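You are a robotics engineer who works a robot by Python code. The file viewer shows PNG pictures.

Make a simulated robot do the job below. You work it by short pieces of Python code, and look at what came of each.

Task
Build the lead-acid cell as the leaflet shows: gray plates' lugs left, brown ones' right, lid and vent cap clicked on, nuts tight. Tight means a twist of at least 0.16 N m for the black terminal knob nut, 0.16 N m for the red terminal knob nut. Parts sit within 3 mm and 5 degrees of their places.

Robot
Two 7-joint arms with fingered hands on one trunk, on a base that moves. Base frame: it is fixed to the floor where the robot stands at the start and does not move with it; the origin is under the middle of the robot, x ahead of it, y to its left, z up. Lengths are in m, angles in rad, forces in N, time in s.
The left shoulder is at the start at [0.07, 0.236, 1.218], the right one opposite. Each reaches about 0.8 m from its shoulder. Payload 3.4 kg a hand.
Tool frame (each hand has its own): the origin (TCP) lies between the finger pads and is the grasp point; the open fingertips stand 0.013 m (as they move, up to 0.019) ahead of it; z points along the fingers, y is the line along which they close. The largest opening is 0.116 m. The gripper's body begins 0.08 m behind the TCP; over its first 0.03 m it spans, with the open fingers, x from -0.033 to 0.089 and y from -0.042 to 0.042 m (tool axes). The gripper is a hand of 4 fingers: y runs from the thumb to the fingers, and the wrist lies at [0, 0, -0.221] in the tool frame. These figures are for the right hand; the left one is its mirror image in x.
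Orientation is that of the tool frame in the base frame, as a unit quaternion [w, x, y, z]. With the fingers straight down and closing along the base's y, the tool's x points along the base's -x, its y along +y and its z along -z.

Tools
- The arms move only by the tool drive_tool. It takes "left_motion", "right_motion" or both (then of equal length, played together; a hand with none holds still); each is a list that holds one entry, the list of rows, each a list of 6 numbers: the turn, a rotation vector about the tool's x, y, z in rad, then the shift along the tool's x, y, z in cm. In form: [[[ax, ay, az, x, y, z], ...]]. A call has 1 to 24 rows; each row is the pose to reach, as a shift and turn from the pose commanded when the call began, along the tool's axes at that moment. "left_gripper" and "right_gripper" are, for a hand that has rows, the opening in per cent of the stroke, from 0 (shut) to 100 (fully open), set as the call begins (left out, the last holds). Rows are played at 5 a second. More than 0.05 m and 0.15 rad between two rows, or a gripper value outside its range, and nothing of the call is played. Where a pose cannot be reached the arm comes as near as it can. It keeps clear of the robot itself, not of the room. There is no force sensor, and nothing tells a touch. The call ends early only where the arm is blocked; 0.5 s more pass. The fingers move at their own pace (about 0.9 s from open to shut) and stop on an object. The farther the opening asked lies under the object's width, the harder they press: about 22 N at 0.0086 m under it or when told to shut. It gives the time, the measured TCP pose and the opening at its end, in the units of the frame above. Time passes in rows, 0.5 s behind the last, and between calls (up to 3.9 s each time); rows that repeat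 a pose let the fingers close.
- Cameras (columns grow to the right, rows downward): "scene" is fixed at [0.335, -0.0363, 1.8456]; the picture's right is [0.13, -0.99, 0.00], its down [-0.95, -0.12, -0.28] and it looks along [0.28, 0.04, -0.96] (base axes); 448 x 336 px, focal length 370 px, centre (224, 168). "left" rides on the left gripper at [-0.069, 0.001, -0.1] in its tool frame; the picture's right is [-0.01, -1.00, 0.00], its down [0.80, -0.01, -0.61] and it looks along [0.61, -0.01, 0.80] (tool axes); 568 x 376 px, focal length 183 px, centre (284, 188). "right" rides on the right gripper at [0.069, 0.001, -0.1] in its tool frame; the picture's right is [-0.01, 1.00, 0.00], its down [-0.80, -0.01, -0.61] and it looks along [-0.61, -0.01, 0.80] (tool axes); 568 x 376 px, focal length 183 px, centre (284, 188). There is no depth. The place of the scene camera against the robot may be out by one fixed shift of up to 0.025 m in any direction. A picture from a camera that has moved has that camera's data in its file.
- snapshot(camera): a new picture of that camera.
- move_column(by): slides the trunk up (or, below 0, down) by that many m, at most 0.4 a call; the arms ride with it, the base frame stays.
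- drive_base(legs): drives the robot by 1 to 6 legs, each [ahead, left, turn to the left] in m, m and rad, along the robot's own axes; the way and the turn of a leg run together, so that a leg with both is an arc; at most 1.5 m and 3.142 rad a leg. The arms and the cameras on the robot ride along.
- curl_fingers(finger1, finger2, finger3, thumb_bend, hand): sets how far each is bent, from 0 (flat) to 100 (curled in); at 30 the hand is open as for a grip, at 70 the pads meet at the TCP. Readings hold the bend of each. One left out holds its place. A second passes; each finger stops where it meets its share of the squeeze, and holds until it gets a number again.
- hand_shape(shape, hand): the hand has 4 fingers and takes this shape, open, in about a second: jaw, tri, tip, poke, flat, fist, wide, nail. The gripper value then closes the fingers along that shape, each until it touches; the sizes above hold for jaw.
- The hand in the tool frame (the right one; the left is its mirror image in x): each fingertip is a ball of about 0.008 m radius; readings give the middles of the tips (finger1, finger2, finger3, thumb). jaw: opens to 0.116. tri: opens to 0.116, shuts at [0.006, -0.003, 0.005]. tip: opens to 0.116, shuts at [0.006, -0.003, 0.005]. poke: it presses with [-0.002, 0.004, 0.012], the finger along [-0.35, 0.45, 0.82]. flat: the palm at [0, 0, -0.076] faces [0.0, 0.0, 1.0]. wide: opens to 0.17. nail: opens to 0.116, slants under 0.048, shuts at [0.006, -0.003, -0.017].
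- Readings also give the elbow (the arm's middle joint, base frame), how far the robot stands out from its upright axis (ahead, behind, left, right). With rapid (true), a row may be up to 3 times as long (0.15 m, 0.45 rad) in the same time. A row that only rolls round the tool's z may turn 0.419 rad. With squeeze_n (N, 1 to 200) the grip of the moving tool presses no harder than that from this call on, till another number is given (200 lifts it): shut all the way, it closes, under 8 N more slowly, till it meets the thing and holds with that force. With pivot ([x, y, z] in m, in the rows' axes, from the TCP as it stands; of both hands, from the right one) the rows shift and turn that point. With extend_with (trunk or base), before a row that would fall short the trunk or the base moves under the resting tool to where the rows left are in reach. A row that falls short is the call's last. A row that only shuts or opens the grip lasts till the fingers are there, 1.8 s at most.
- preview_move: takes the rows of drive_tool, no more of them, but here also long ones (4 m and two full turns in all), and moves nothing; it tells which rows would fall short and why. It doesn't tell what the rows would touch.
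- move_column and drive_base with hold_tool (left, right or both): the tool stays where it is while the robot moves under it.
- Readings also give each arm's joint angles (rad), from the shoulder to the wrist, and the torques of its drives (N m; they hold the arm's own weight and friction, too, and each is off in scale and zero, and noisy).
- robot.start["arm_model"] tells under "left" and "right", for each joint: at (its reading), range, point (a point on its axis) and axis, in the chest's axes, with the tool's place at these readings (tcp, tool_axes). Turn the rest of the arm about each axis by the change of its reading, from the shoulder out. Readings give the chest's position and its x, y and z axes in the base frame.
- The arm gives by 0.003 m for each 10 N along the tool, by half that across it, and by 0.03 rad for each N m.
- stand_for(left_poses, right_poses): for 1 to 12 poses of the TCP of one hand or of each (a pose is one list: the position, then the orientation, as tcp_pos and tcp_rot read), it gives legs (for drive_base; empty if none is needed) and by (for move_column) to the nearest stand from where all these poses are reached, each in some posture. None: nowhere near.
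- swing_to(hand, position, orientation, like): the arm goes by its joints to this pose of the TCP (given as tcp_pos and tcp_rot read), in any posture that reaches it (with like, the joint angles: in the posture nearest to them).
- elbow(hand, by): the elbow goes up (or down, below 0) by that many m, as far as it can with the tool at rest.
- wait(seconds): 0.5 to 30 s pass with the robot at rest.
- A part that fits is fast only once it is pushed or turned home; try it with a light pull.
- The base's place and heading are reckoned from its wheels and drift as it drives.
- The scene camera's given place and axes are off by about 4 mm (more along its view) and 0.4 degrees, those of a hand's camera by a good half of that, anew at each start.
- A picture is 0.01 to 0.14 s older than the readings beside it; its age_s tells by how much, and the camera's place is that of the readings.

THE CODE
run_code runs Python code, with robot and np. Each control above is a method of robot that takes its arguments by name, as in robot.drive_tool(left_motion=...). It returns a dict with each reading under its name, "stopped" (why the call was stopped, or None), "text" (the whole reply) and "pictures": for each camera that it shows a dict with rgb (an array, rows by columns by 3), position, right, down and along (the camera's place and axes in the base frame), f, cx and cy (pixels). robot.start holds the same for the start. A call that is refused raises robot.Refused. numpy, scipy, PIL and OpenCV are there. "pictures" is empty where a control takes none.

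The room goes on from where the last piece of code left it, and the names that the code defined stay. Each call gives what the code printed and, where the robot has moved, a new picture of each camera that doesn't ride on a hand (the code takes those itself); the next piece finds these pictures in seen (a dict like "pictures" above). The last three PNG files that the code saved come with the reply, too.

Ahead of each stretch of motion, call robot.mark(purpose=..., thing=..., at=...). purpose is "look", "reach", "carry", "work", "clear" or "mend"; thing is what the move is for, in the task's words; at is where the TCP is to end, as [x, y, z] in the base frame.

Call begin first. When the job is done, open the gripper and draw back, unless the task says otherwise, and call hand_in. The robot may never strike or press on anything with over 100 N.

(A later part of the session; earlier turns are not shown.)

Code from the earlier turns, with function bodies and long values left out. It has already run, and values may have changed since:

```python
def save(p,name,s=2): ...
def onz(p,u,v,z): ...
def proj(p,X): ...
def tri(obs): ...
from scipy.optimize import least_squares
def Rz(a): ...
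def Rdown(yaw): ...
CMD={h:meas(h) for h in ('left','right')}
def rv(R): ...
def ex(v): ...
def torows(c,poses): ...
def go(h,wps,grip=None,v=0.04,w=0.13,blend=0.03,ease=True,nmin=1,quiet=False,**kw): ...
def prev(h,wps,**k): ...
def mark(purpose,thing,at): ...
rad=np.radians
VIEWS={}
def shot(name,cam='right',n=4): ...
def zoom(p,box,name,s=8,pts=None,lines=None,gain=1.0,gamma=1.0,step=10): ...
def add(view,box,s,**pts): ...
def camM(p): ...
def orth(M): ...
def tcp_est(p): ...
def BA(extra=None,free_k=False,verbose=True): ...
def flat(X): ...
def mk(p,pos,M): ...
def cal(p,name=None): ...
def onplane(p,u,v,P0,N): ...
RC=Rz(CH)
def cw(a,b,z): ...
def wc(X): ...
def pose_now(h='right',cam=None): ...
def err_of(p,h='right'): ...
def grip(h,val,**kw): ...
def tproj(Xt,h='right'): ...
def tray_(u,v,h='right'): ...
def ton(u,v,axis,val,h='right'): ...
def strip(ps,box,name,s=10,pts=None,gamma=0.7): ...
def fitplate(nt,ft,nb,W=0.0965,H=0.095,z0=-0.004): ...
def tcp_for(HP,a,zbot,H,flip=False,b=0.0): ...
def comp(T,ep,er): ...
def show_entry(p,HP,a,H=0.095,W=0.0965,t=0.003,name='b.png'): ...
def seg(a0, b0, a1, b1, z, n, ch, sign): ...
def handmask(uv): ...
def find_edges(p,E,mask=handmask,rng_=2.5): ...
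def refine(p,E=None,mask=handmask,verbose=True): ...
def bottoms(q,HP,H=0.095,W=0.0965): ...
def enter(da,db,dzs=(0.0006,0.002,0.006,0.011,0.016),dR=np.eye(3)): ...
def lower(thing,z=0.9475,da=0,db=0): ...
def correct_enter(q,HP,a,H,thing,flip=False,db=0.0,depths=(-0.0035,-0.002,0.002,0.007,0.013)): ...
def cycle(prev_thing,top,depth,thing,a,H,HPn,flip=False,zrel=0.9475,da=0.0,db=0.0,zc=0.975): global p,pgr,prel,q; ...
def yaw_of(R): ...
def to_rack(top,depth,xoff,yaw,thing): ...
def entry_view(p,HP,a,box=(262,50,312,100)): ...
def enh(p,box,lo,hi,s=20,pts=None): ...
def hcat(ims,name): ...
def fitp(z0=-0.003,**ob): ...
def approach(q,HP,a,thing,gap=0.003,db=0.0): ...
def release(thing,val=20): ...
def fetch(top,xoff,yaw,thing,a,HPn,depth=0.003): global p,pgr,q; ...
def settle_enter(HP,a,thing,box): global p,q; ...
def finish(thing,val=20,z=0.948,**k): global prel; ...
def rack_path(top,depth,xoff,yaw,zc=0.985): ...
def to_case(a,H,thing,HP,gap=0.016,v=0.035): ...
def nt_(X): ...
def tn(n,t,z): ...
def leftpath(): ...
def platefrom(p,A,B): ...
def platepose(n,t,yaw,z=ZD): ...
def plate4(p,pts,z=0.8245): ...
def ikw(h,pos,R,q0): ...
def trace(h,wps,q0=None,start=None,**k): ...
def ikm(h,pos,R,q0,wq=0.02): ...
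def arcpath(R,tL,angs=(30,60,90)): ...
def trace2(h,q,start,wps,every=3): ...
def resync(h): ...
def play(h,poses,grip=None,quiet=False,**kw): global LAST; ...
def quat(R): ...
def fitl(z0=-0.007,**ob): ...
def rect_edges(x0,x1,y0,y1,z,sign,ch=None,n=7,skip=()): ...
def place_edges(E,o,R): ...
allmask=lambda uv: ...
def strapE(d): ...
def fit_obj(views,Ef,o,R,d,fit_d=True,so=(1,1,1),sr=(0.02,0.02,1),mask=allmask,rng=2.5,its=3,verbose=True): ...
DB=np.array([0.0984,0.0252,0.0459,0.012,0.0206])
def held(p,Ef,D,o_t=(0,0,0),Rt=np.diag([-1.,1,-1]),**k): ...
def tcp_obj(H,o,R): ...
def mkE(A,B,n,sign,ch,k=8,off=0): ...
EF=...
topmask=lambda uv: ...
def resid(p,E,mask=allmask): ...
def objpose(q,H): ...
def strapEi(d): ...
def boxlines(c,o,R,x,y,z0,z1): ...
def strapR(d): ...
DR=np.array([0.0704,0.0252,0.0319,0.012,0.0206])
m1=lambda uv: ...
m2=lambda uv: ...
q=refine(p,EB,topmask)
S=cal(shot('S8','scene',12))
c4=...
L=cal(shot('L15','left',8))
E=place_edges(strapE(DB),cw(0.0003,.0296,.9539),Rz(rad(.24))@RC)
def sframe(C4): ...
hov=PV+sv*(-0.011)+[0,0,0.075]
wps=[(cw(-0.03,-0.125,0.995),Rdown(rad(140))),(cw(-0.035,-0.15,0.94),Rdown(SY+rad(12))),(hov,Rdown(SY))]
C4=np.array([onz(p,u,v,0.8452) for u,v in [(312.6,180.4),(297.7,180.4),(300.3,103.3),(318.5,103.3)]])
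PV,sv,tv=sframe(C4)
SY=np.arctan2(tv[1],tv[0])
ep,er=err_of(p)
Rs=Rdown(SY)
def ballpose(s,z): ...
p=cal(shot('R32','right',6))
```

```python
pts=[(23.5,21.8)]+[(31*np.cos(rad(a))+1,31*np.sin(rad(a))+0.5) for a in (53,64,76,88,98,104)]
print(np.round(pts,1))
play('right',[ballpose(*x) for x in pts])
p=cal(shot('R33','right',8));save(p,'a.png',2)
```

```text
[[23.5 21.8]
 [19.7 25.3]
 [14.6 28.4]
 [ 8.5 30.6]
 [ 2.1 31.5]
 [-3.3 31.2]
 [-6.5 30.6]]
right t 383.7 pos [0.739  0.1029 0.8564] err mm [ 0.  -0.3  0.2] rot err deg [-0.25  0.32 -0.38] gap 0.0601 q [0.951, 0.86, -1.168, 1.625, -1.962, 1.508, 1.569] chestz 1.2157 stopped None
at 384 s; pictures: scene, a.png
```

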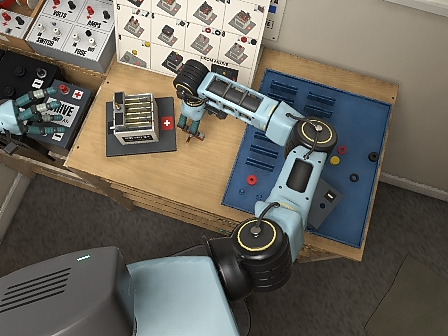

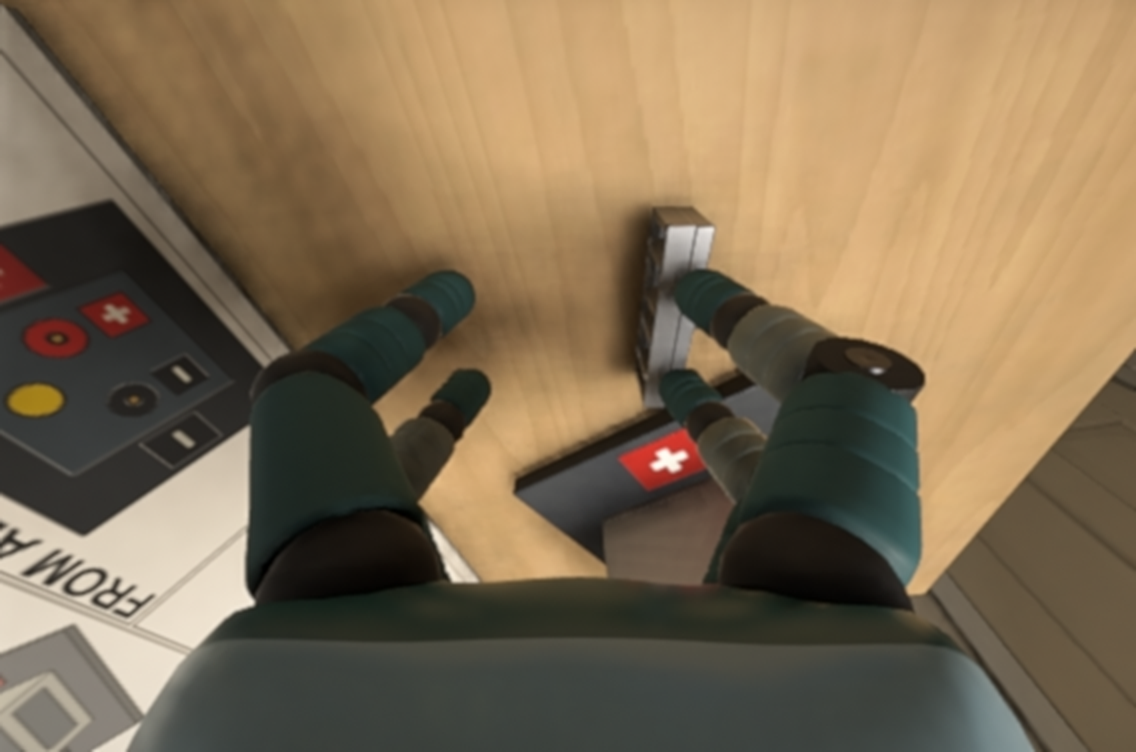

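```python
C4=np.array([onz(p,u/2,v/2,0.8455) for u,v in [(676,407),(645,407),(667,225),(714,225)]]);print(np.linalg.norm(C4[1]-C4[2]),np.linalg.norm(C4[2]-C4[3]))
t_=C4[1]-C4[2];t_/=np.linalg.norm(t_);s_=np.array([-t_[1],t_[0],0]);PV2=np.r_[((C4[1]+C4[2])/2)[:2],0.82];print(wc(PV2),np.degrees(np.arctan2(t_[1],t_[0])),(PV2-PV)@sv)
PV,sv,tv=PV2,s_,t_;SY=np.arctan2(tv[1],tv[0])
Rh=Rdown(SY+np.pi/2);print(Rh[:,0],sv)
hov=PV+sv*0.035+[0,0,0.05]-Rh@[0.0186,0,0]
c=CMD['right']
wps=[(c[0]+[0,0,0.022],c[1]),(hov+[0,0,0.01],Rdown(SY+rad(70))),(hov,Rh)]
prev('right',wps,w=0.14)
print(wc(hov),[np.round(wc(hov+Rh@[x,y,z]),3) for x,y,z in [(-.019,.018,.005),(-.019,-.018,.005),(-.019,.045,-.04),(-.019,-.045,-.04),(.019,.045,-.04),(.019,-.045,-.04),(-.033,.042,-.1),(-.033,-.042,-.1)]])
```

```text
0.0707001404542399 0.013596632240124263
[-0.0293 -0.1553  0.82  ] 70.54890389899208 -0.017122815342846407
[ 0.9429 -0.333   0.    ] [-0.9429  0.333   0.    ]
14 every row is in reach
right fingertips at the last pose, as now bent (base frame): [[0.667, 0.087, 0.865], [0.631, 0.099, 0.864], [0.657, 0.171, 0.864], [0.692, 0.159, 0.864]]
[-0.0743 -0.1262  0.87  ] [array([-0.1  , -0.131,  0.865]), array([-0.08 , -0.101,  0.865]), array([-0.115, -0.154,  0.91 ]), array([-0.066, -0.078,  0.91 ]), array([-0.083, -0.174,  0.91 ]), array([-0.034, -0.099,  0.91 ]), array([-0.125, -0.144,  0.97 ]), array([-0.079, -0.073,  0.97 ])]
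at 384 s; pictures: scene
```

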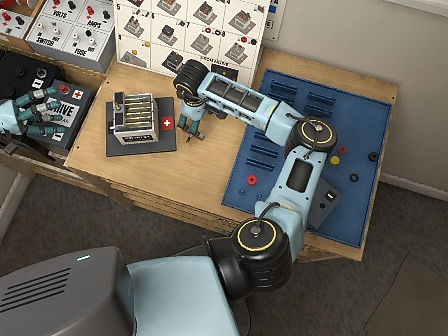

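```python
def hookpose(s,z,tilt,t=0.0):
    R=ex(tv*rad(tilt)*SG_)@Rdown(SY+np.pi/2);return PV+sv*s*1e-3+tv*t*1e-3+[0,0,z*1e-3+0.0003]-R@[0.0186,0,0.005],R
SG_=1
if (hookpose(36,8,23)[1]@[0,0,-1])@sv>0: SG_=-1
T=hookpose(36,38,23);print(wc(T[0]),np.round(wc(T[0]+T[1]@[-.019,-.018,.005]),3),np.round(wc(T[0]+T[1]@[0,0,-.221]),3))
wps=[(c[0]+[0,0,0.02],c[1]),T]
prev('right',wps+[hookpose(36,8.5,23),hookpose(9,35,40)],w=0.14)
mark('mend','red strap',hookpose(36,8.5,23)[0])
go('right',wps,w=0.14,grip=17,blend=0.008)
p=cal(shot('R34','right',8));save(p,'a.png',2);print(err_of(p),p['tips'])
def sb(s,z,t): return PV+sv*s*1e-3+tv*t*1e-3+[0,0,z*1e-3+0.0003]
zoom(p,(225,90,350,200),'b.png',8,pts=proj(p,[sb(0,25.2,35),sb(0,25.2,-35),sb(14,25.2,35),sb(14,25.2,-35),sb(43,12.6,0),sb(0,0,35),sb(0,0,-35)]))
```

```text
[-0.0723 -0.1275  0.8702] [-0.079 -0.102  0.873] [ 0.    -0.174  1.074]
16 every row is in reach
right fingertips at the last pose, as now bent (base frame): [[0.692, 0.078, 0.855], [0.664, 0.087, 0.879], [0.69, 0.159, 0.879], [0.716, 0.15, 0.855]]
right t 387.3 pos [0.6658 0.1277 0.8701] err mm [ 1.3 -0.6 -0.1] rot err deg [-0.43  0.26 -0.2 ] gap 0.0195 q [0.929, 0.853, -1.14, 1.595, -1.578, 1.538, -0.077] chestz 1.2157 stopped None
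(array([ 0.0016, -0.0007, -0.0009]), array([-0.0068,  0.0046, -0.0037])) [[ 0.0192  0.0182  0.0047]
 [-0.0191  0.0166  0.0044]
 [-0.0192 -0.0174  0.0043]
 [ 0.0199 -0.0176  0.0045]]
at 387 s; pictures: scene, a.png, b.png
```

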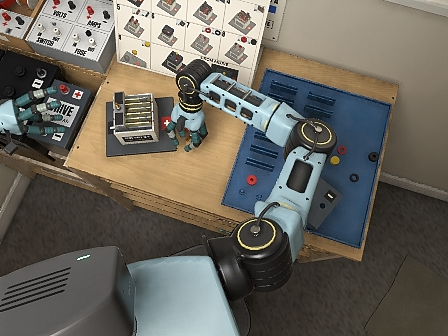

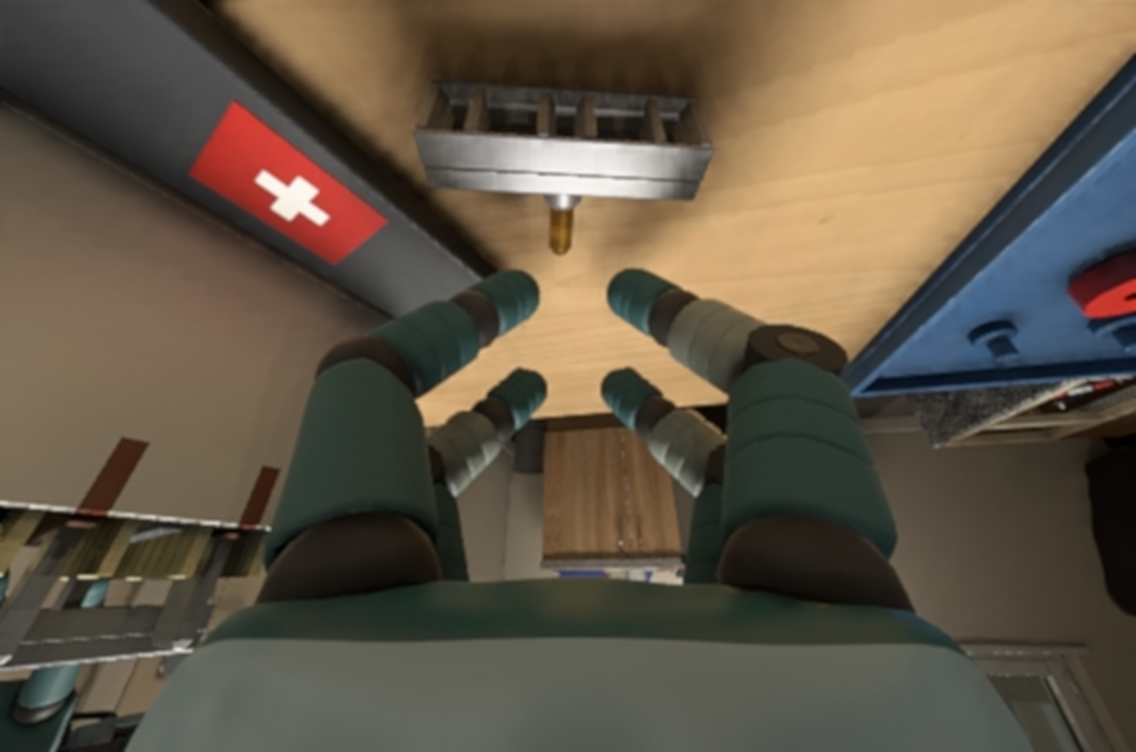

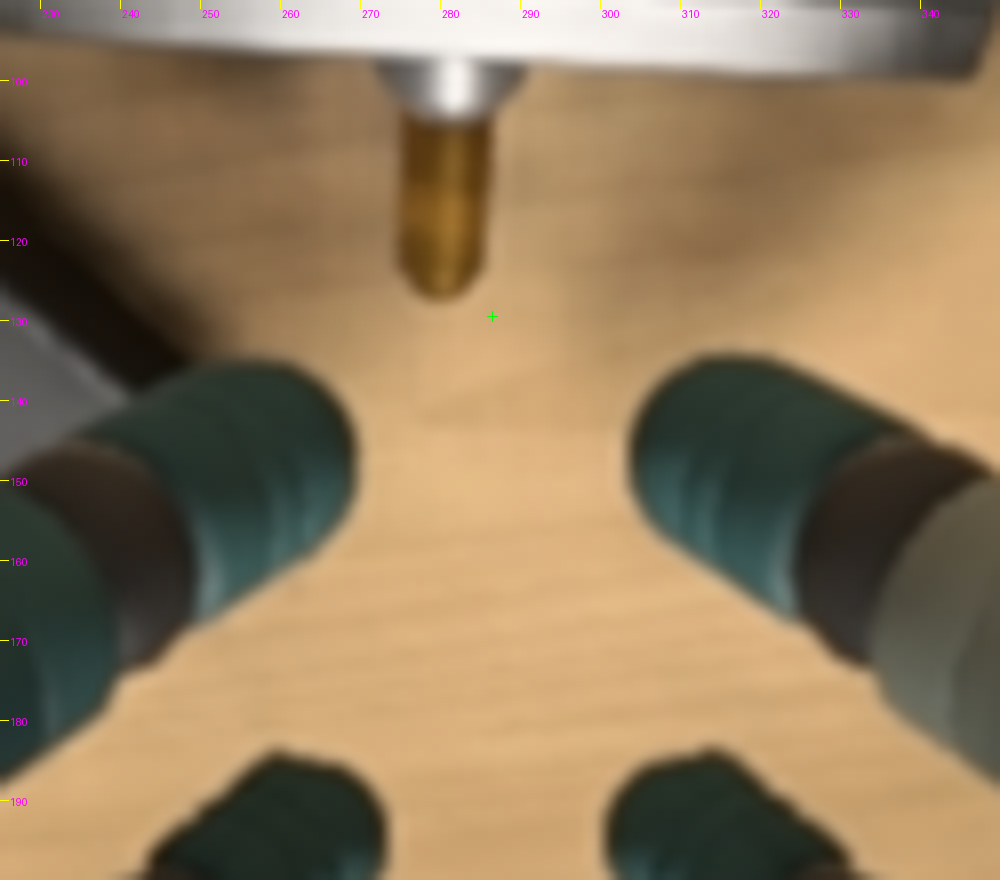

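```python
zoom(p,(200,32,365,135),'a.png',7,step=10)
pts=[(428.5,184.5),(416,128),(714,147),(693,200)]
for z in (0.8445,0.8455,0.8465):
    C4=np.array([onz(p,u/2,v/2,z) for u,v in pts]);print(z,np.linalg.norm(C4[0]-C4[3]),np.linalg.norm(C4[1]-C4[2]),np.linalg.norm(C4[0]-C4[1]),np.linalg.norm(C4[2]-C4[3]))
C4=np.array([onz(p,u/2,v/2,0.8455) for u,v in pts])
PV2,s2,t2=sframe(C4);print((PV2-PV)@sv,(PV2-PV)@tv,np.degrees(np.arctan2(t2[1],t2[0])))
x=onz(p,280,123,0.833);print((x-PV2)@s2,(x-PV2)@t2)
x=onz(p,218.5,41.5,0.8203);print((x-PV2)@s2,(x-PV2)@t2)
x=onz(p,348,48.5,0.8203);print((x-PV2)@s2,(x-PV2)@t2)
```

```text
0.8445 0.0701633460711581 0.06940385407901582 0.0136388459775623 0.013867900494203495
0.8455 0.06938630709253414 0.06863522625685593 0.013487799661480598 0.01371431746490007
0.8465 0.06860926811391017 0.06786659843469603 0.013336753345398996 0.013560734435596739
-0.004973968847297917 0.0013574469296460854 66.05843960424771
0.04202184676240613 -7.713855044465014e-05
0.0016914110670920796 0.03412340971467123
0.0005635772193621207 -0.034948621421357816
at 387 s; pictures: a.png
```

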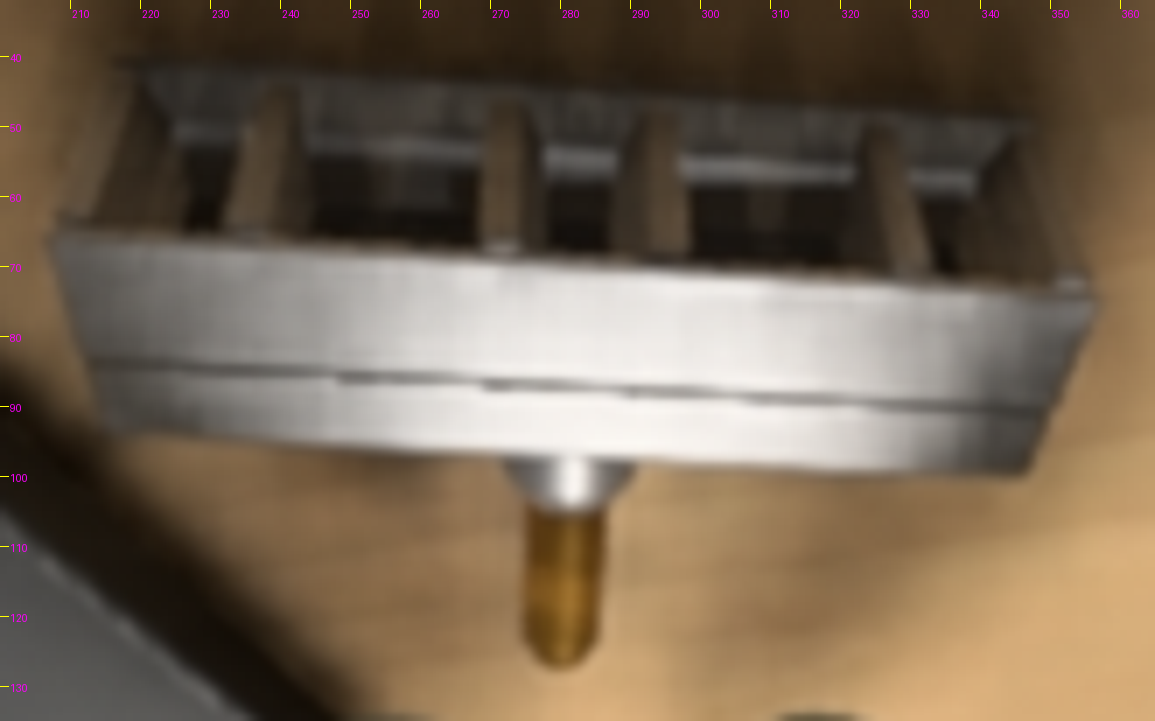

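```python
C4=np.array([onz(p,u/2,v/2,0.8446) for u,v in pts]);PV,sv,tv=sframe(C4);SY=np.arctan2(tv[1],tv[0]);PV[2]=0.8193
ep,er=err_of(p)
hp=lambda *a:comp(hookpose(*a),ep,er*0.7)
go('right',[hp(36,22,23),hp(35.5,8.2,23)],v=0.011,blend=0.004)
p=cal(shot('R35','right',6));tp,TR=p['te'];x=tp+TR@[0.019,0,0.005]-PV;print(np.round([x@sv*1e3,x@tv*1e3,x[2]*1e3],1),p['tips'])
save(p,'a.png',1.5)
```

```text
right t 388.8 pos [0.6696 0.1323 0.8417] err mm [ 0.2 -0.1  1.1] rot err deg [-0.4   0.08  0.13] gap 0.0197 q [0.89, 0.827, -1.152, 1.538, -1.609, 1.461, -0.061] chestz 1.2163 stopped None
[36.3  0.5 10.5] [[ 0.0192  0.0182  0.0047]
 [-0.0191  0.0166  0.0044]
 [-0.0192 -0.0174  0.0043]
 [ 0.0199 -0.0176  0.0045]]
at 389 s; pictures: scene, a.png
```

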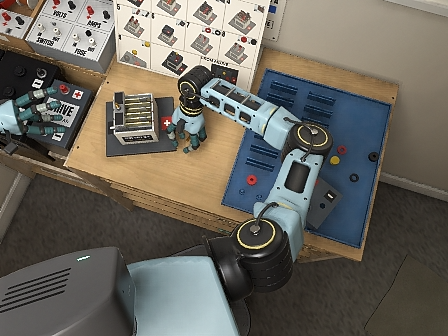

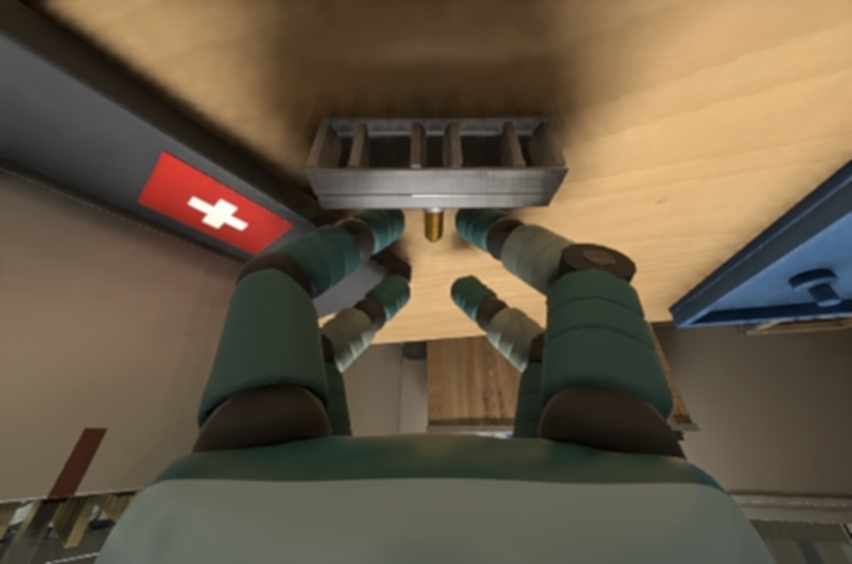

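```python
c=CMD['right'];T=(c[0]-[0,0,0.0025]-sv*0.0008,c[1])
play('right',[T])
p=cal(shot('R35','right',6));tp,TR=p['te'];x=tp+TR@[0.019,0,0.005]-PV;print(np.round([x@sv*1e3,x@tv*1e3,x[2]*1e3],1))
grip('right',0,squeeze_n=8)
p2=cal(shot('R36','right',6));tp,TR=p2['te'];x=tp+TR@[0.019,0,0.005]-PV;print(np.round([x@sv*1e3,x@tv*1e3,x[2]*1e3],1),p2['tips'])
hcat([enh(p,(235,70,340,215),10,220,5),enh(p2,(235,70,340,215),10,220,5)],'a.png')
```

```text
right t 389.3 pos [0.6695 0.1322 0.8414] err mm [-0.7  0.2  3.3] rot err deg [-0.31 -0.05  0.1 ] gap 0.02 q [0.888, 0.827, -1.154, 1.536, -1.611, 1.459, -0.061] chestz 1.2158 stopped None
[36.4  0.3 10.2]
right t 390.2 pos [0.6693 0.1319 0.8416] err mm [-0.9 -0.1  3.5] rot err deg [-0.67  0.    0.08] gap 0.0056 q [0.892, 0.826, -1.154, 1.532, -1.611, 1.464, -0.059] chestz 1.2159 stopped None
[36.3 -0.2 10.4] [[ 0.0194  0.0171  0.0049]
 [-0.019   0.0085  0.0045]
 [-0.0193 -0.0092  0.0048]
 [ 0.0182 -0.0112  0.0049]]
at 390 s; pictures: scene, a.png
```

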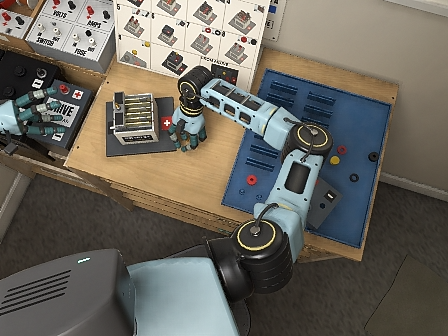

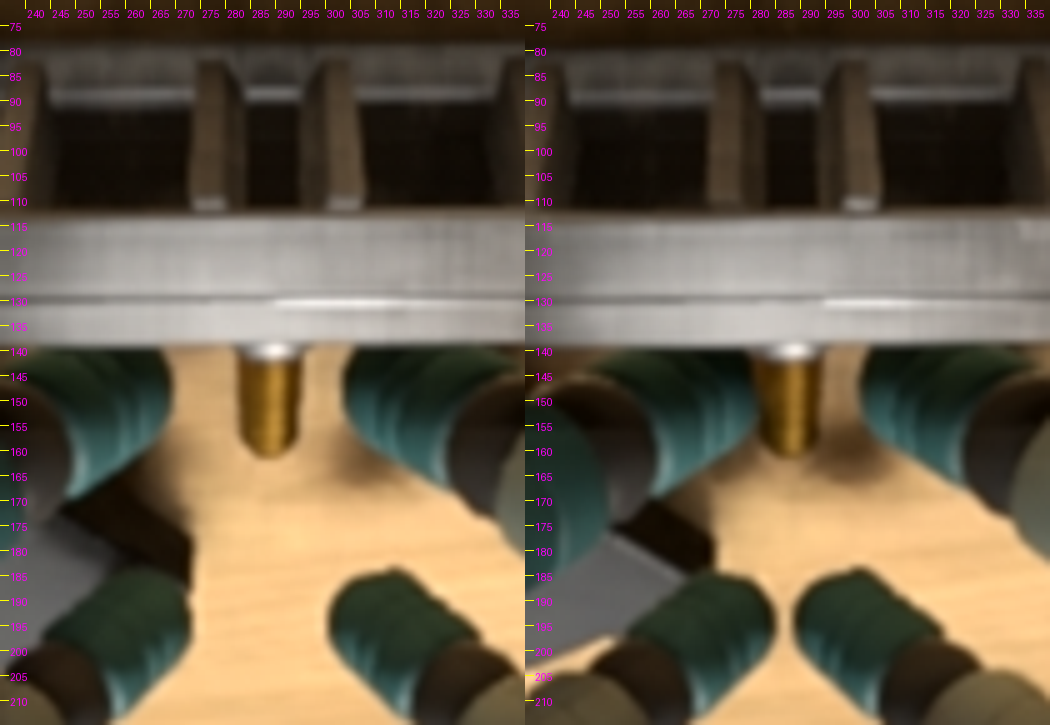

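```python
c=CMD['right'];T=(c[0]+[0,0,0.0027],c[1])
play('right',[T,T,T])
p=cal(shot('R37','right',6));tp,TR=p['te'];x=tp+TR@[0.019,0,0.005]-PV;print(np.round([x@sv*1e3,x@tv*1e3,x[2]*1e3],1),p['tips'])
hcat([enh(p2,(235,70,340,215),10,220,5),enh(p,(235,70,340,215),10,220,5)],'a.png')
```

```text
right t 391.4 pos [0.6707 0.1317 0.8418] err mm [ 0.5 -0.3  1. ] rot err deg [-0.24  0.16  0.22] gap 0.0025 q [0.888, 0.829, -1.152, 1.536, -1.609, 1.459, -0.061] chestz 1.2151 stopped None
[35.6  0.  10.1] [[ 0.0185  0.0134  0.0035]
 [-0.0195  0.0054  0.004 ]
 [-0.0199 -0.006   0.0044]
 [ 0.0173 -0.0066  0.0046]]
at 391 s; pictures: scene, a.png
```

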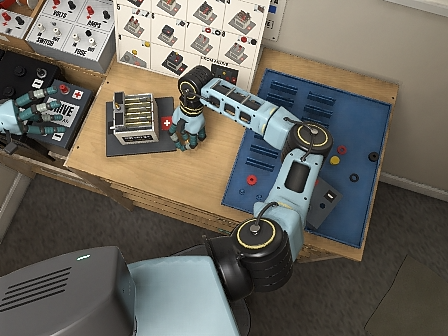

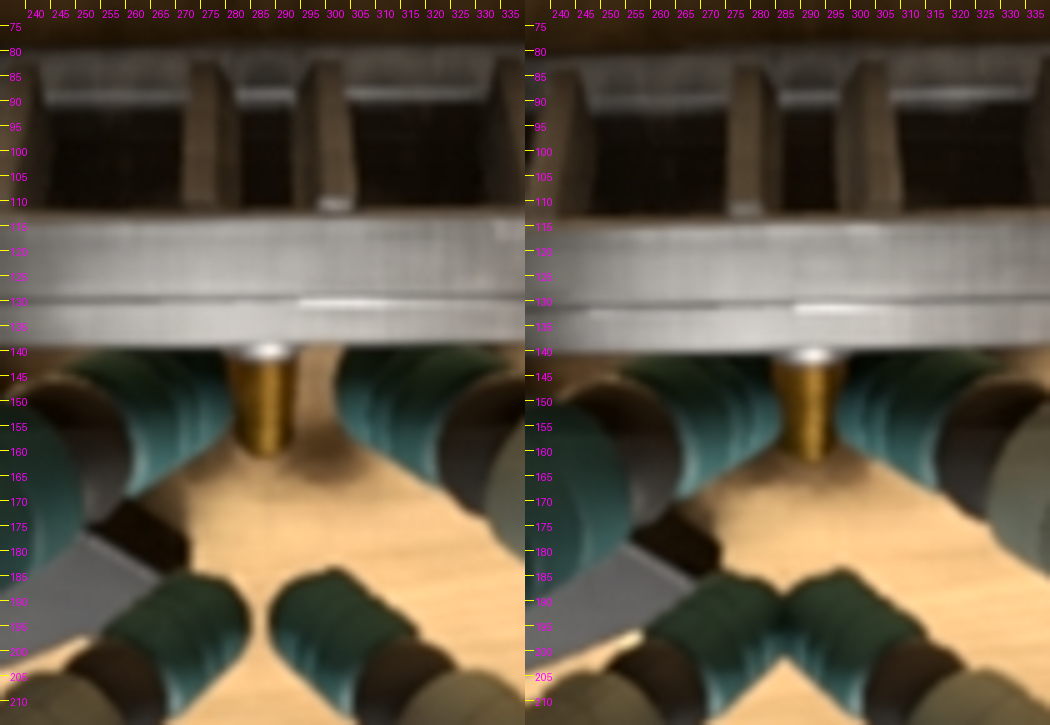

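```python
c=CMD['right'];b0=c[0]+c[1]@[0.0186,0,0.005]
def arcp(th,dt):
    a0=np.arctan2(8.3,35.6);Rr_=0.0366;d=Rr_*np.array([np.cos(a0+rad(th))-np.cos(a0),np.sin(a0+rad(th))-np.sin(a0)])
    R=ex(tv*rad(dt)*SG_)@c[1];return b0+sv*d[0]+[0,0,d[1]]-R@[0.0186,0,0.005],R
poses=[arcp(th,th*17/62) for th in (3,10,20,30,40,49,57,62)]
print(robot.preview_move(right_motion=[torows(c,poses)])['text'][:200])
mark('mend','red strap',poses[-1][0])
play('right',poses)
p=cal(shot('R38','right',6));save(p,'a.png',2);print(p['tips'])
```

```text
every row is in reach
right fingertips at the last pose, as now bent (base frame): [[0.703, 0.103, 0.856], [0.68, 0.121, 0.88], [0.684, 0.132, 0.88], [0.711, 0.121, 0.856]]
right t 393.7 pos [0.6965 0.1179 0.8709] err mm [-1.4 -1.8 -0.8] rot err deg [ 0.07  0.17 -0.07] gap 0.0 q [0.925, 0.756, -1.063, 1.178, -1.342, 1.653, -0.335] chestz 1.2151 stopped None
[[ 0.0196  0.0082  0.0024]
 [-0.019   0.006   0.0049]
 [-0.0184 -0.0059  0.005 ]
 [ 0.0184 -0.0045  0.0032]]
at 394 s; pictures: scene, a.png
```

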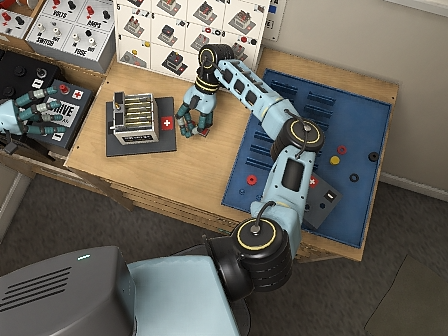

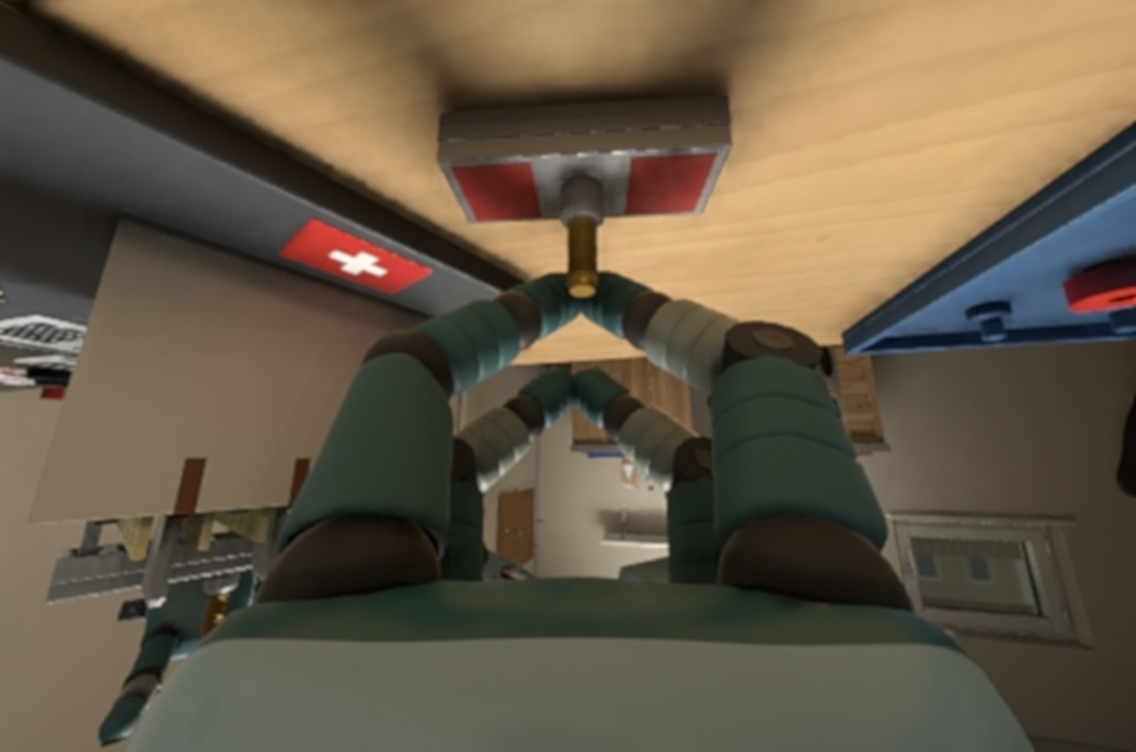

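```python
U=np.array([(452,166),(531,163),(541,218),(477,220),(630,157),(717,153),(695,211),(626,215),(582.5,286)])/2
Pm=np.array([(.0319,-.0103,0),(.012,-.0103,0),(.012,.0103,0),(.0319,.0103,0),(-.012,-.0103,0),(-.0319,-.0103,0),(-.0319,.0103,0),(-.012,.0103,0),(0,0,.029)])
R0s=Rz(SY)
s=least_squares(lambda x:(proj(p,x[:3]+Pm@(R0s@ex(x[3:])).T)-U).ravel(),np.r_[PV-sv*0.012+[0,0,0.016],0,0,0],x_scale=1e-3)
o=s.x[:3];R_=R0s@ex(s.x[3:]);print(o,(o-PV)@sv,np.degrees(s.x[3:]),np.round(s.fun,1))
print('stud tip',(o+R_@[0,0,.029]-PV)@sv,(o+R_@[0,0,.029])[2]);tp,TR=p['te'];x=tp+TR@[0.019,0,0.003];print('ball',(x-PV)@sv,x[2])
```

```text
[0.7238 0.105  0.8338] -0.00837760734305246 [2.0153 0.2152 3.5122] [-0.  -0.1  0.2 -0.7  1.1 -0.   0.4  0.3  0.4 -0.3 -0.4 -0.5 -0.6  0.4 -0.8 -0.2 -0.2  1.3]
stud tip -0.00939347773718048 0.8627890974878256
ball 0.009046947401992382 0.8560870680619727
at 394 s; pictures: none, as the robot has not moved
```

```python
oR=np.r_[o[:2],0.8352];ry=np.arctan2(R_[1,0],R_[0,0]);RR_=Rz(ry)
c=CMD['right'];hov=np.r_[oR[:2],0.882]
wps=[(c[0]+[0,0,0.022]+sv*0.003,c[1]),(hov+[0,0,0.012],c[1]@ex(rv(c[1].T@Rdown(ry))*0.7)),(hov,Rdown(ry))]
mark('mend','red strap',np.r_[oR[:2],0.835])
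go('right',wps,w=0.14,grip=36,blend=0.008,squeeze_n=200)
p=cal(shot('R39','right',8));save(p,'a.png',2);print(err_of(p),p['tips'])
o,R_,_=fit_obj([p],strapR,oR,RR_,DR,fit_d=False,so=(1,1,0.002),sr=(1e-4,1e-4,1),rng=4,its=4)
E=place_edges(strapR(DR),o,R_);zoom(p,(245,85,330,200),'b.png',7,gamma=0.8,pts=np.vstack([proj(p,e['P']) for e in E.values()]))
```

```text
right t 397.2 pos [0.7241 0.1047 0.8808] err mm [ 0.3 -0.3 -1.2] rot err deg [-0.26  0.38 -0.19] gap 0.042 q [1.018, 0.901, -1.211, 1.719, -1.911, 1.539, 1.628] chestz 1.2156 stopped None
(array([ 0.0005, -0.0005, -0.001 ]), array([-0.0039,  0.0073, -0.0038])) [[ 0.019   0.0291  0.005 ]
 [-0.0189  0.0303  0.0039]
 [-0.0189 -0.0291  0.0033]
 [ 0.018  -0.0289  0.0046]]
n 69 o [0.7237 0.106  0.8337] rot [-0.   -0.   -0.04] dims [70.4 25.2 31.9 12.  20.6] rms 0.41
at 397 s; pictures: scene, a.png, b.png
```

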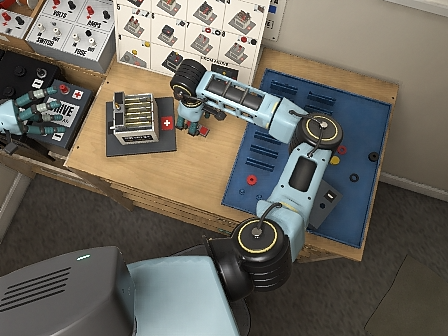

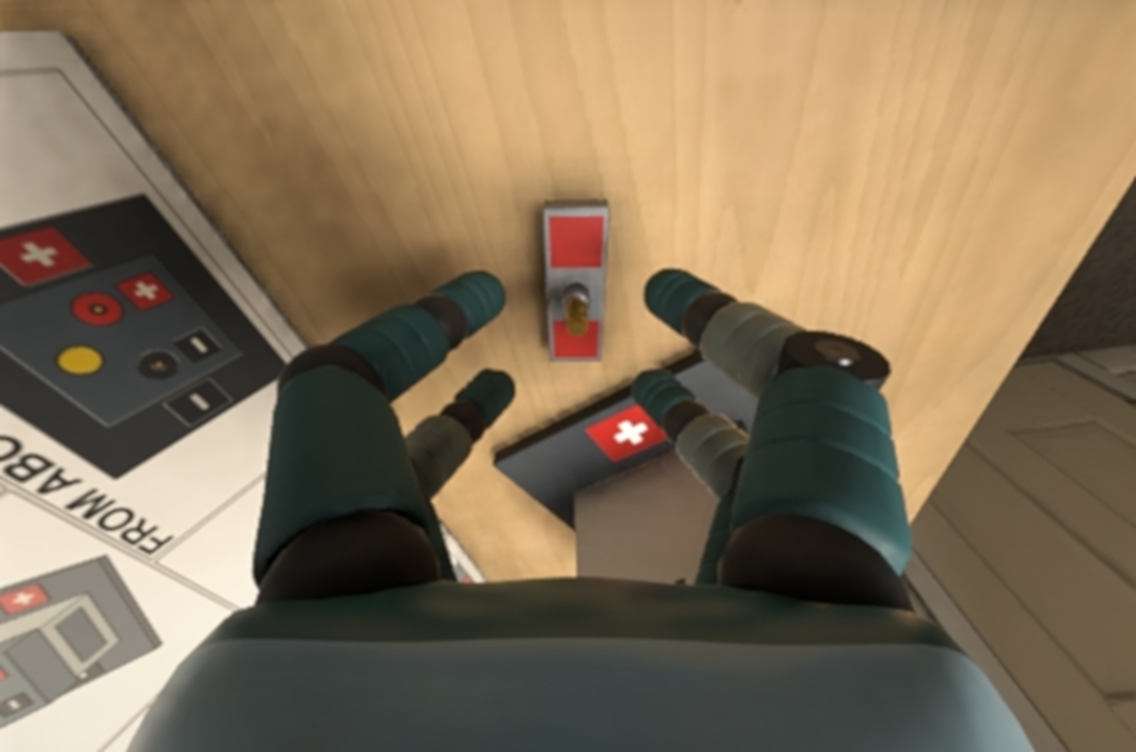

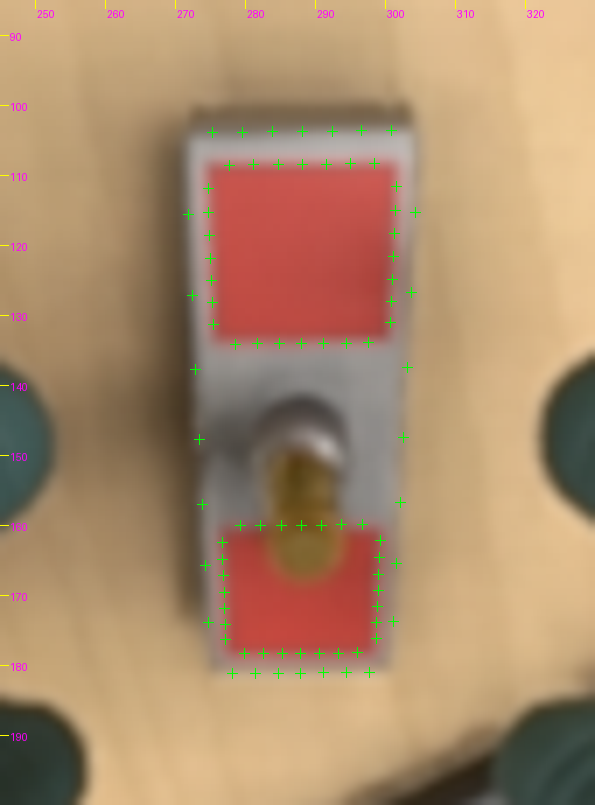

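```python
oR,RR_=o,R_;ry=np.arctan2(R_[1,0],R_[0,0]);ep,er=err_of(p)
Tg=comp((np.r_[oR[:2],0.8338],Rdown(ry)),ep*[1,1,0],er*0.7)
go('right',[Tg],v=0.013)
p=cal(shot('R40','right',8));print(p['te'][0],err_of(p),p['tips'])
def strapRi(d): return {k:e for k,e in strapR(d).items() if k[0]!='o'}
RtS=np.diag([-1.,1,-1])
HR=held(p,strapRi,DR,o_t=(0,0,-0.0005),Rt=RtS,sr=(.003,.01,1),rng=3.5);save(p,'a.png',1.5)
```

```text
right t 398.7 pos [0.7237 0.1065 0.833 ] err mm [ 0.5 -0.  -0.8] rot err deg [-0.38  0.42 -0.37] gap 0.042 q [0.949, 0.86, -1.251, 1.648, -1.979, 1.44, 1.616] chestz 1.2156 stopped None
[0.7231 0.1056 0.8333] (array([-0.0002, -0.0009, -0.0005]), array([-0.0071,  0.0056, -0.006 ])) [[ 0.019   0.0291  0.005 ]
 [-0.0189  0.0303  0.0039]
 [-0.0189 -0.0291  0.0033]
 [ 0.018  -0.0289  0.0046]]
held at mm [ 0.49 -0.79 -1.75] rot [-0.   -2.95  0.05]
at 399 s; pictures: scene, a.png
```

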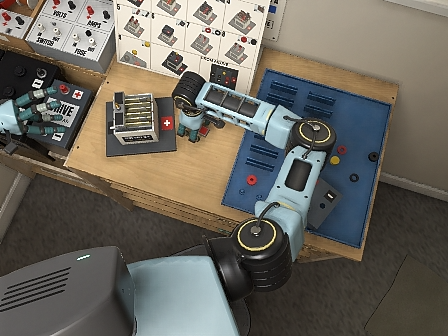

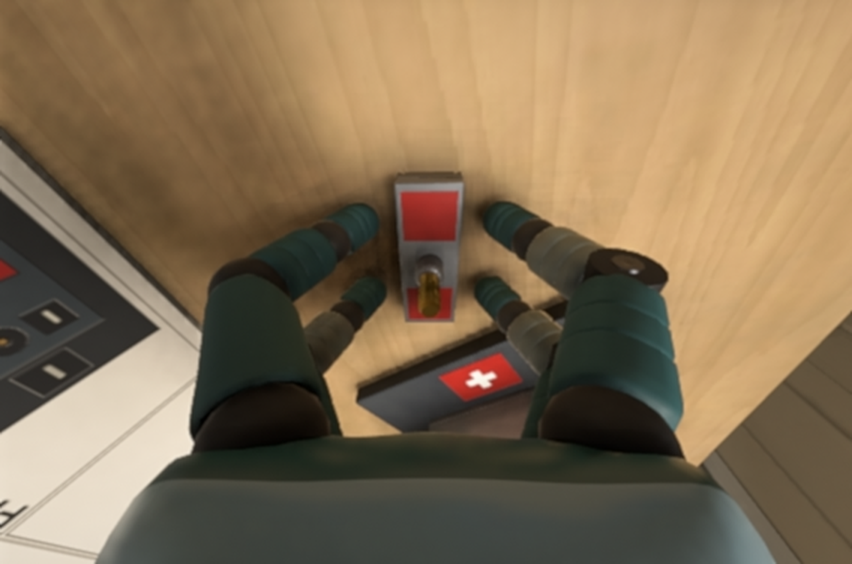

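```python
def strapRi(d): return {k:e for k,e in strapR(d).items() if k[0]!='o' and k!='fx0'}
HR=held(p,strapRi,DR,o_t=(0,0,-0.0005),Rt=RtS,sr=(.003,.01,1),rng=3.5)
c=CMD['right'];Tg=(c[0]+c[1]@[0,-0.0006,0]+[0,0,0.0005],c[1])
mark('work','grip red strap',Tg[0])
play('right',[Tg,Tg],grip=0)
p=cal(shot('R41','right',6));print(p['tips']);HR=held(p,strapRi,DR,o_t=HR[0],Rt=RtS,sr=(.003,.01,1),rng=3.5)
mark('carry','red strap',cw(0,-0.03,0.955))
go('right',[(Tg[0]+[0,0,0.03],Tg[1])],v=0.012)
p=cal(shot('R42','right',6));print(p['tips']);HR=held(p,strapRi,DR,o_t=HR[0],Rt=RtS,sr=(.003,.01,1),rng=3.5)
hcat([enh(VIEWS['R41'],(245,105,330,225),10,220,6),enh(p,(245,105,330,225),10,220,6)],'a.png')
```

```text
held at mm [ 0.56 -0.78 -1.99] rot [-0.01 -2.9   0.07]
right t 400.3 pos [0.7233 0.1051 0.8344] err mm [-0.5 -1.2  0.1] rot err deg [-0.38  0.42 -0.46] gap 0.0213 q [0.949, 0.864, -1.25, 1.648, -1.977, 1.438, 1.613] chestz 1.2155 stopped None
[[ 0.0189  0.0174  0.0045]
 [-0.0183  0.0177  0.0045]
 [-0.0193 -0.0175  0.003 ]
 [ 0.0192 -0.0152  0.0041]]
held at mm [-0.18  0.75 -1.92] rot [-0.01 -2.57 -0.44]
right t 401.8 pos [0.7239 0.1046 0.8626] err mm [ 0.1 -1.7 -1.7] rot err deg [-0.48  0.35 -0.46] gap 0.0217 q [0.986, 0.887, -1.223, 1.702, -1.946, 1.499, 1.628] chestz 1.2156 stopped None
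[[ 0.0189  0.0174  0.0045]
 [-0.0183  0.0177  0.0045]
 [-0.0193 -0.0175  0.003 ]
 [ 0.018  -0.0153  0.003 ]]
held at mm [-0.12  0.59 -1.23] rot [-0.05  0.07 -0.92]
at 402 s; pictures: scene, a.png
```

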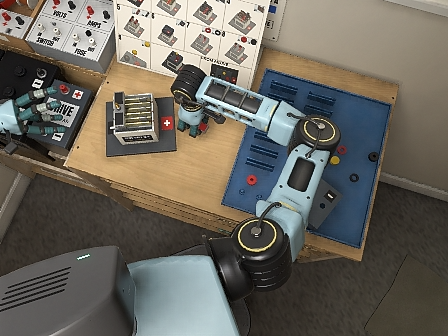

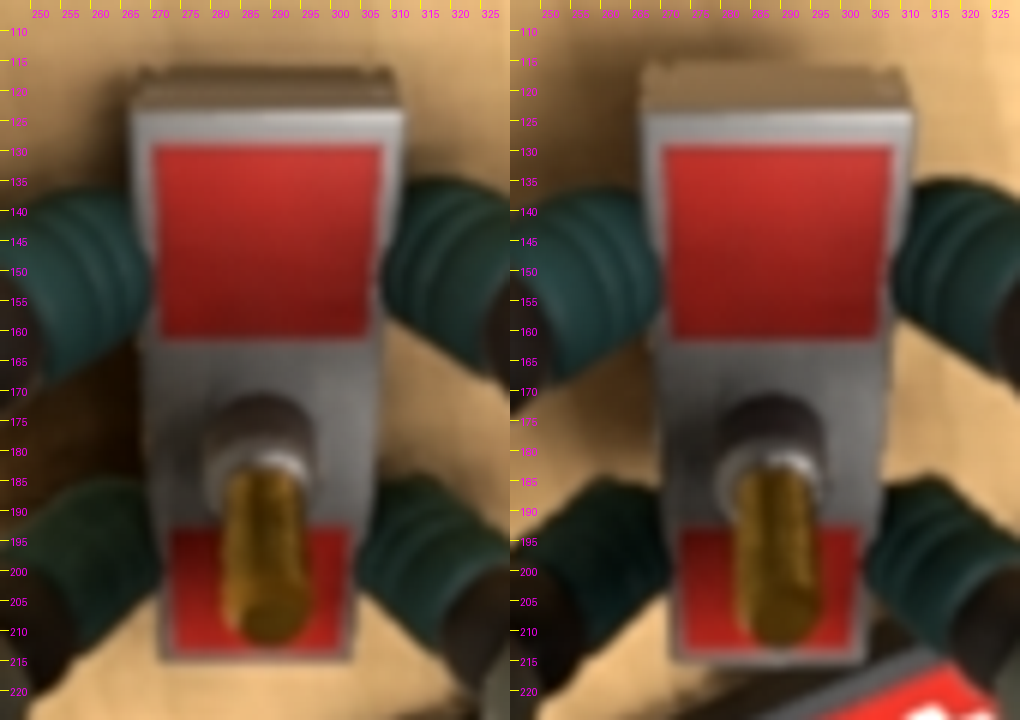

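```python
HR=held(p,strapRi,DR,o_t=(0,0.0006,-0.001),Rt=RtS,sr=(.0005,.0005,1),rng=3.5)
T=comp(tcp_obj(HR,cw(0,-0.030,0.967),RC),np.array([0.0008,0.0005,-0.0003]),np.array([-0.002,0.003,-0.003]))
c=CMD['right']
wps=[(cw(-0.014,-0.14,0.96),Rdown(rad(45))),(cw(-0.004,-0.085,0.995),Rdown(rad(20))),(T[0]+[0,0,0.022],T[1]),(T[0],T[1],0.008)]
prev('right',wps,v=0.025,blend=0.012)
go('right',wps,v=0.025,blend=0.012)
p=cal(shot('R43','right',8));q=refine(p,EF,topmask);HR=held(q,strapRi,DR,o_t=HR[0],Rt=RtS,sr=(.0005,.0005,1));save(p,'a.png',2);objpose(q,HR)
print(resid(q,EF,topmask))
L=cal(shot('L16','left',8));zoom(L,(235,25,335,160),'b.png',8,gamma=0.8)
```

```text
held at mm [-0.14  0.6  -1.2 ] rot [-0.    0.   -0.88]
14 every row is in reach
right fingertips at the last pose, as now bent (base frame): [[0.689, 0.252, 0.961], [0.726, 0.261, 0.961], [0.734, 0.227, 0.961], [0.698, 0.219, 0.962]]
right t 405.1 pos [0.7109 0.2393 0.965 ] err mm [-0.4  0.5 -1.1] rot err deg [-0.37  0.37 -0.14] gap 0.0213 q [1.206, 0.45, -1.138, 1.433, -1.941, 1.778, 2.698] chestz 1.2161 stopped None
refine n 55 dx mm [ 0.99 -0.08 -0.3 ] deg [-0.02 -0.01  0.03] rms px 0.32
held at mm [ 0.23  0.69 -2.45] rot [-0.   -0.01 -0.39]
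object at mm [ -0.1 -30.  966.8] rot deg [-0.23  0.19  0.57]
{'baseF': (-0.01, 0.0), 'baseR': (0.02, 0.1), 'baseL': (0.1, 0.1), 'rimR': (-0.02, -0.2), 'rimL': (-0.03, -0.1), 'rimFi': (-0.32, -0.4), 'rimFo': (-0.16, -1.9)}
at 405 s; pictures: scene, a.png, b.png
```

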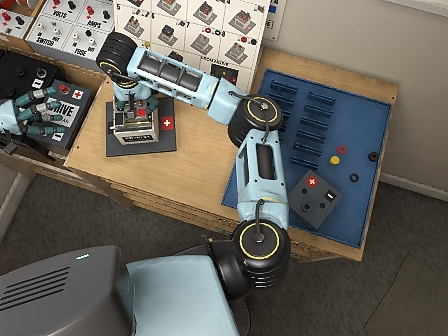

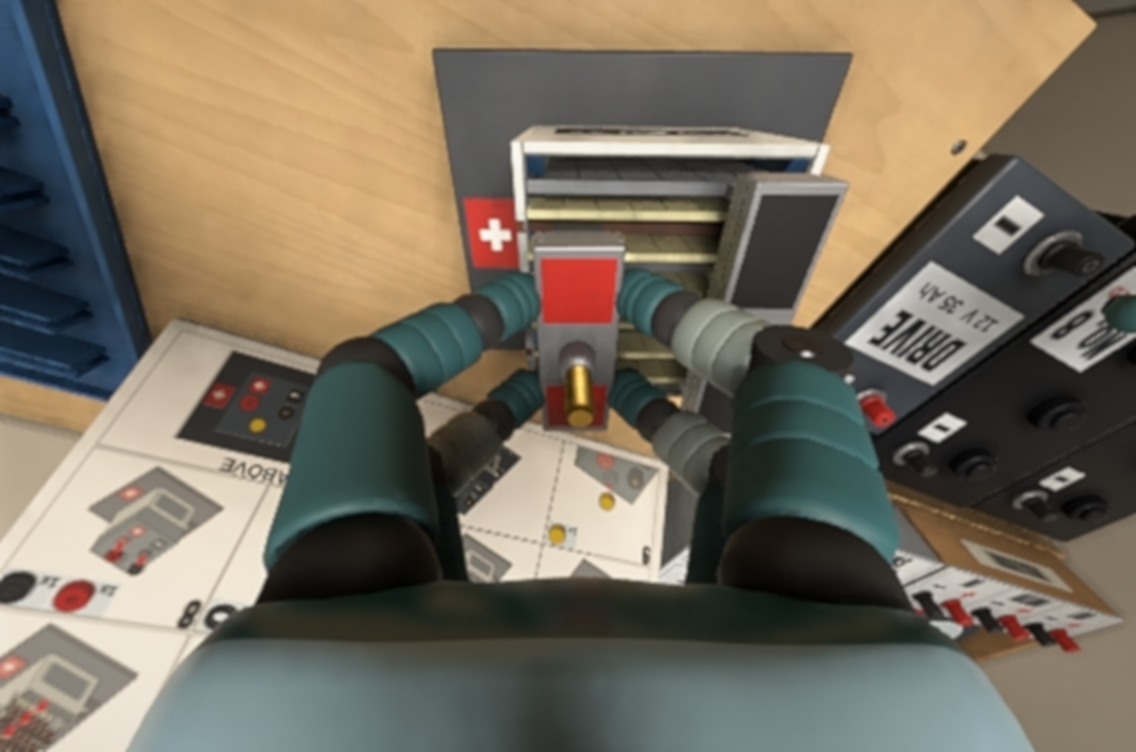

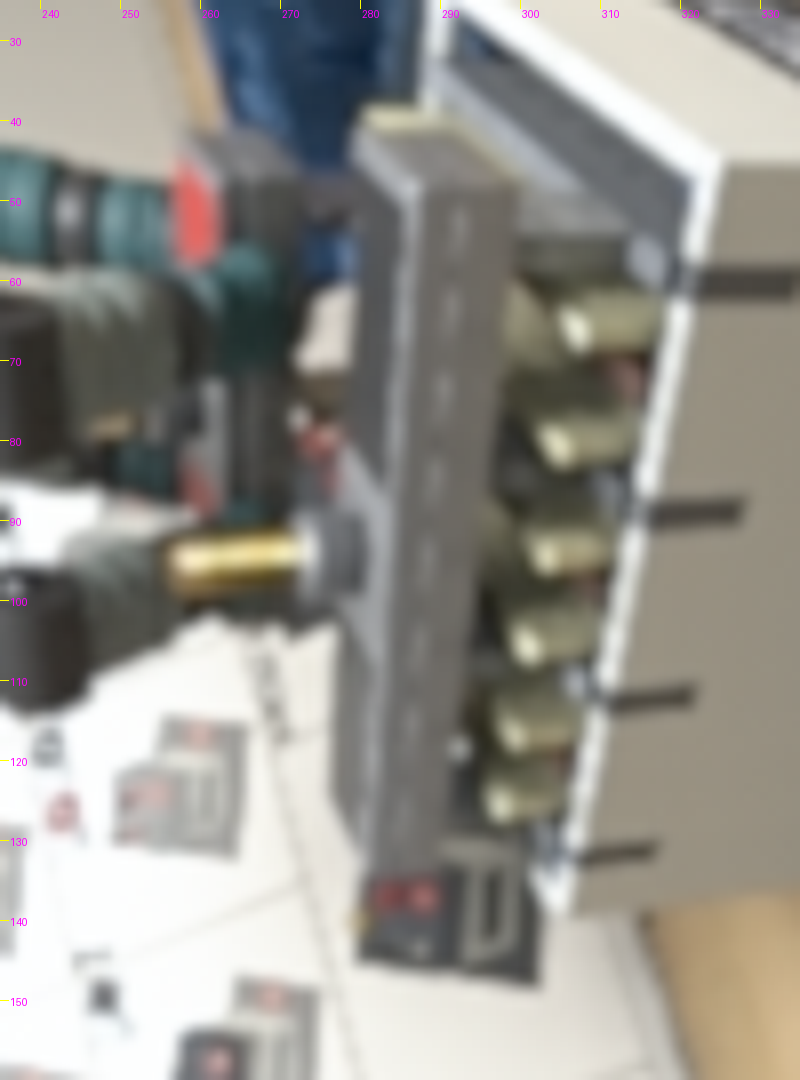

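```python
p0,R0_=CMD['right'];dR=Rz(rad(-0.3));d=RC@np.array([0,0.0002,0])
mark('work','seat red strap',p0-[0,0,0.015])
play('right',[(p0+d-[0,0,z],dR@R0_) for z in (0.001,0.003,0.005,0.0075,0.010,0.0125,0.015)])
p=cal(shot('R44','right',8));q=refine(p,EF,topmask);H2=held(q,strapRi,DR,o_t=HR[0],Rt=RtS,sr=(.0005,.0005,1));objpose(q,H2);print(err_of(q),p['tips'],q['te'][0])
L=cal(shot('L17','left',8));zoom(L,(235,25,335,160),'b.png',8,gamma=0.8);save(p,'a.png',1.5)
```

```text
right t 407.1 pos [0.7113 0.2386 0.9522] err mm [ 0.1 -0.4  1.1] rot err deg [-0.23  0.16 -0.31] gap 0.0219 q [1.185, 0.454, -1.147, 1.431, -1.955, 1.752, 2.698] chestz 1.217 stopped None
refine n 53 dx mm [0.66 0.34 0.07] deg [0.02 0.01 0.08] rms px 0.38
held at mm [ 0.08  0.3  -2.36] rot [ 0.   -0.01 -0.59]
object at mm [ -0.8 -30.6 955.2] rot deg [ 0.    0.04 -0.04]
(array([ 0.0003, -0.0001,  0.0018]), array([-0.0022,  0.0039, -0.0036])) [[ 0.0189  0.0174  0.0045]
 [-0.0183  0.0177  0.0045]
 [-0.0193 -0.0175  0.003 ]
 [ 0.0186 -0.0163  0.0037]] [0.7116 0.2389 0.9529]
at 407 s; pictures: scene, b.png, a.png
```

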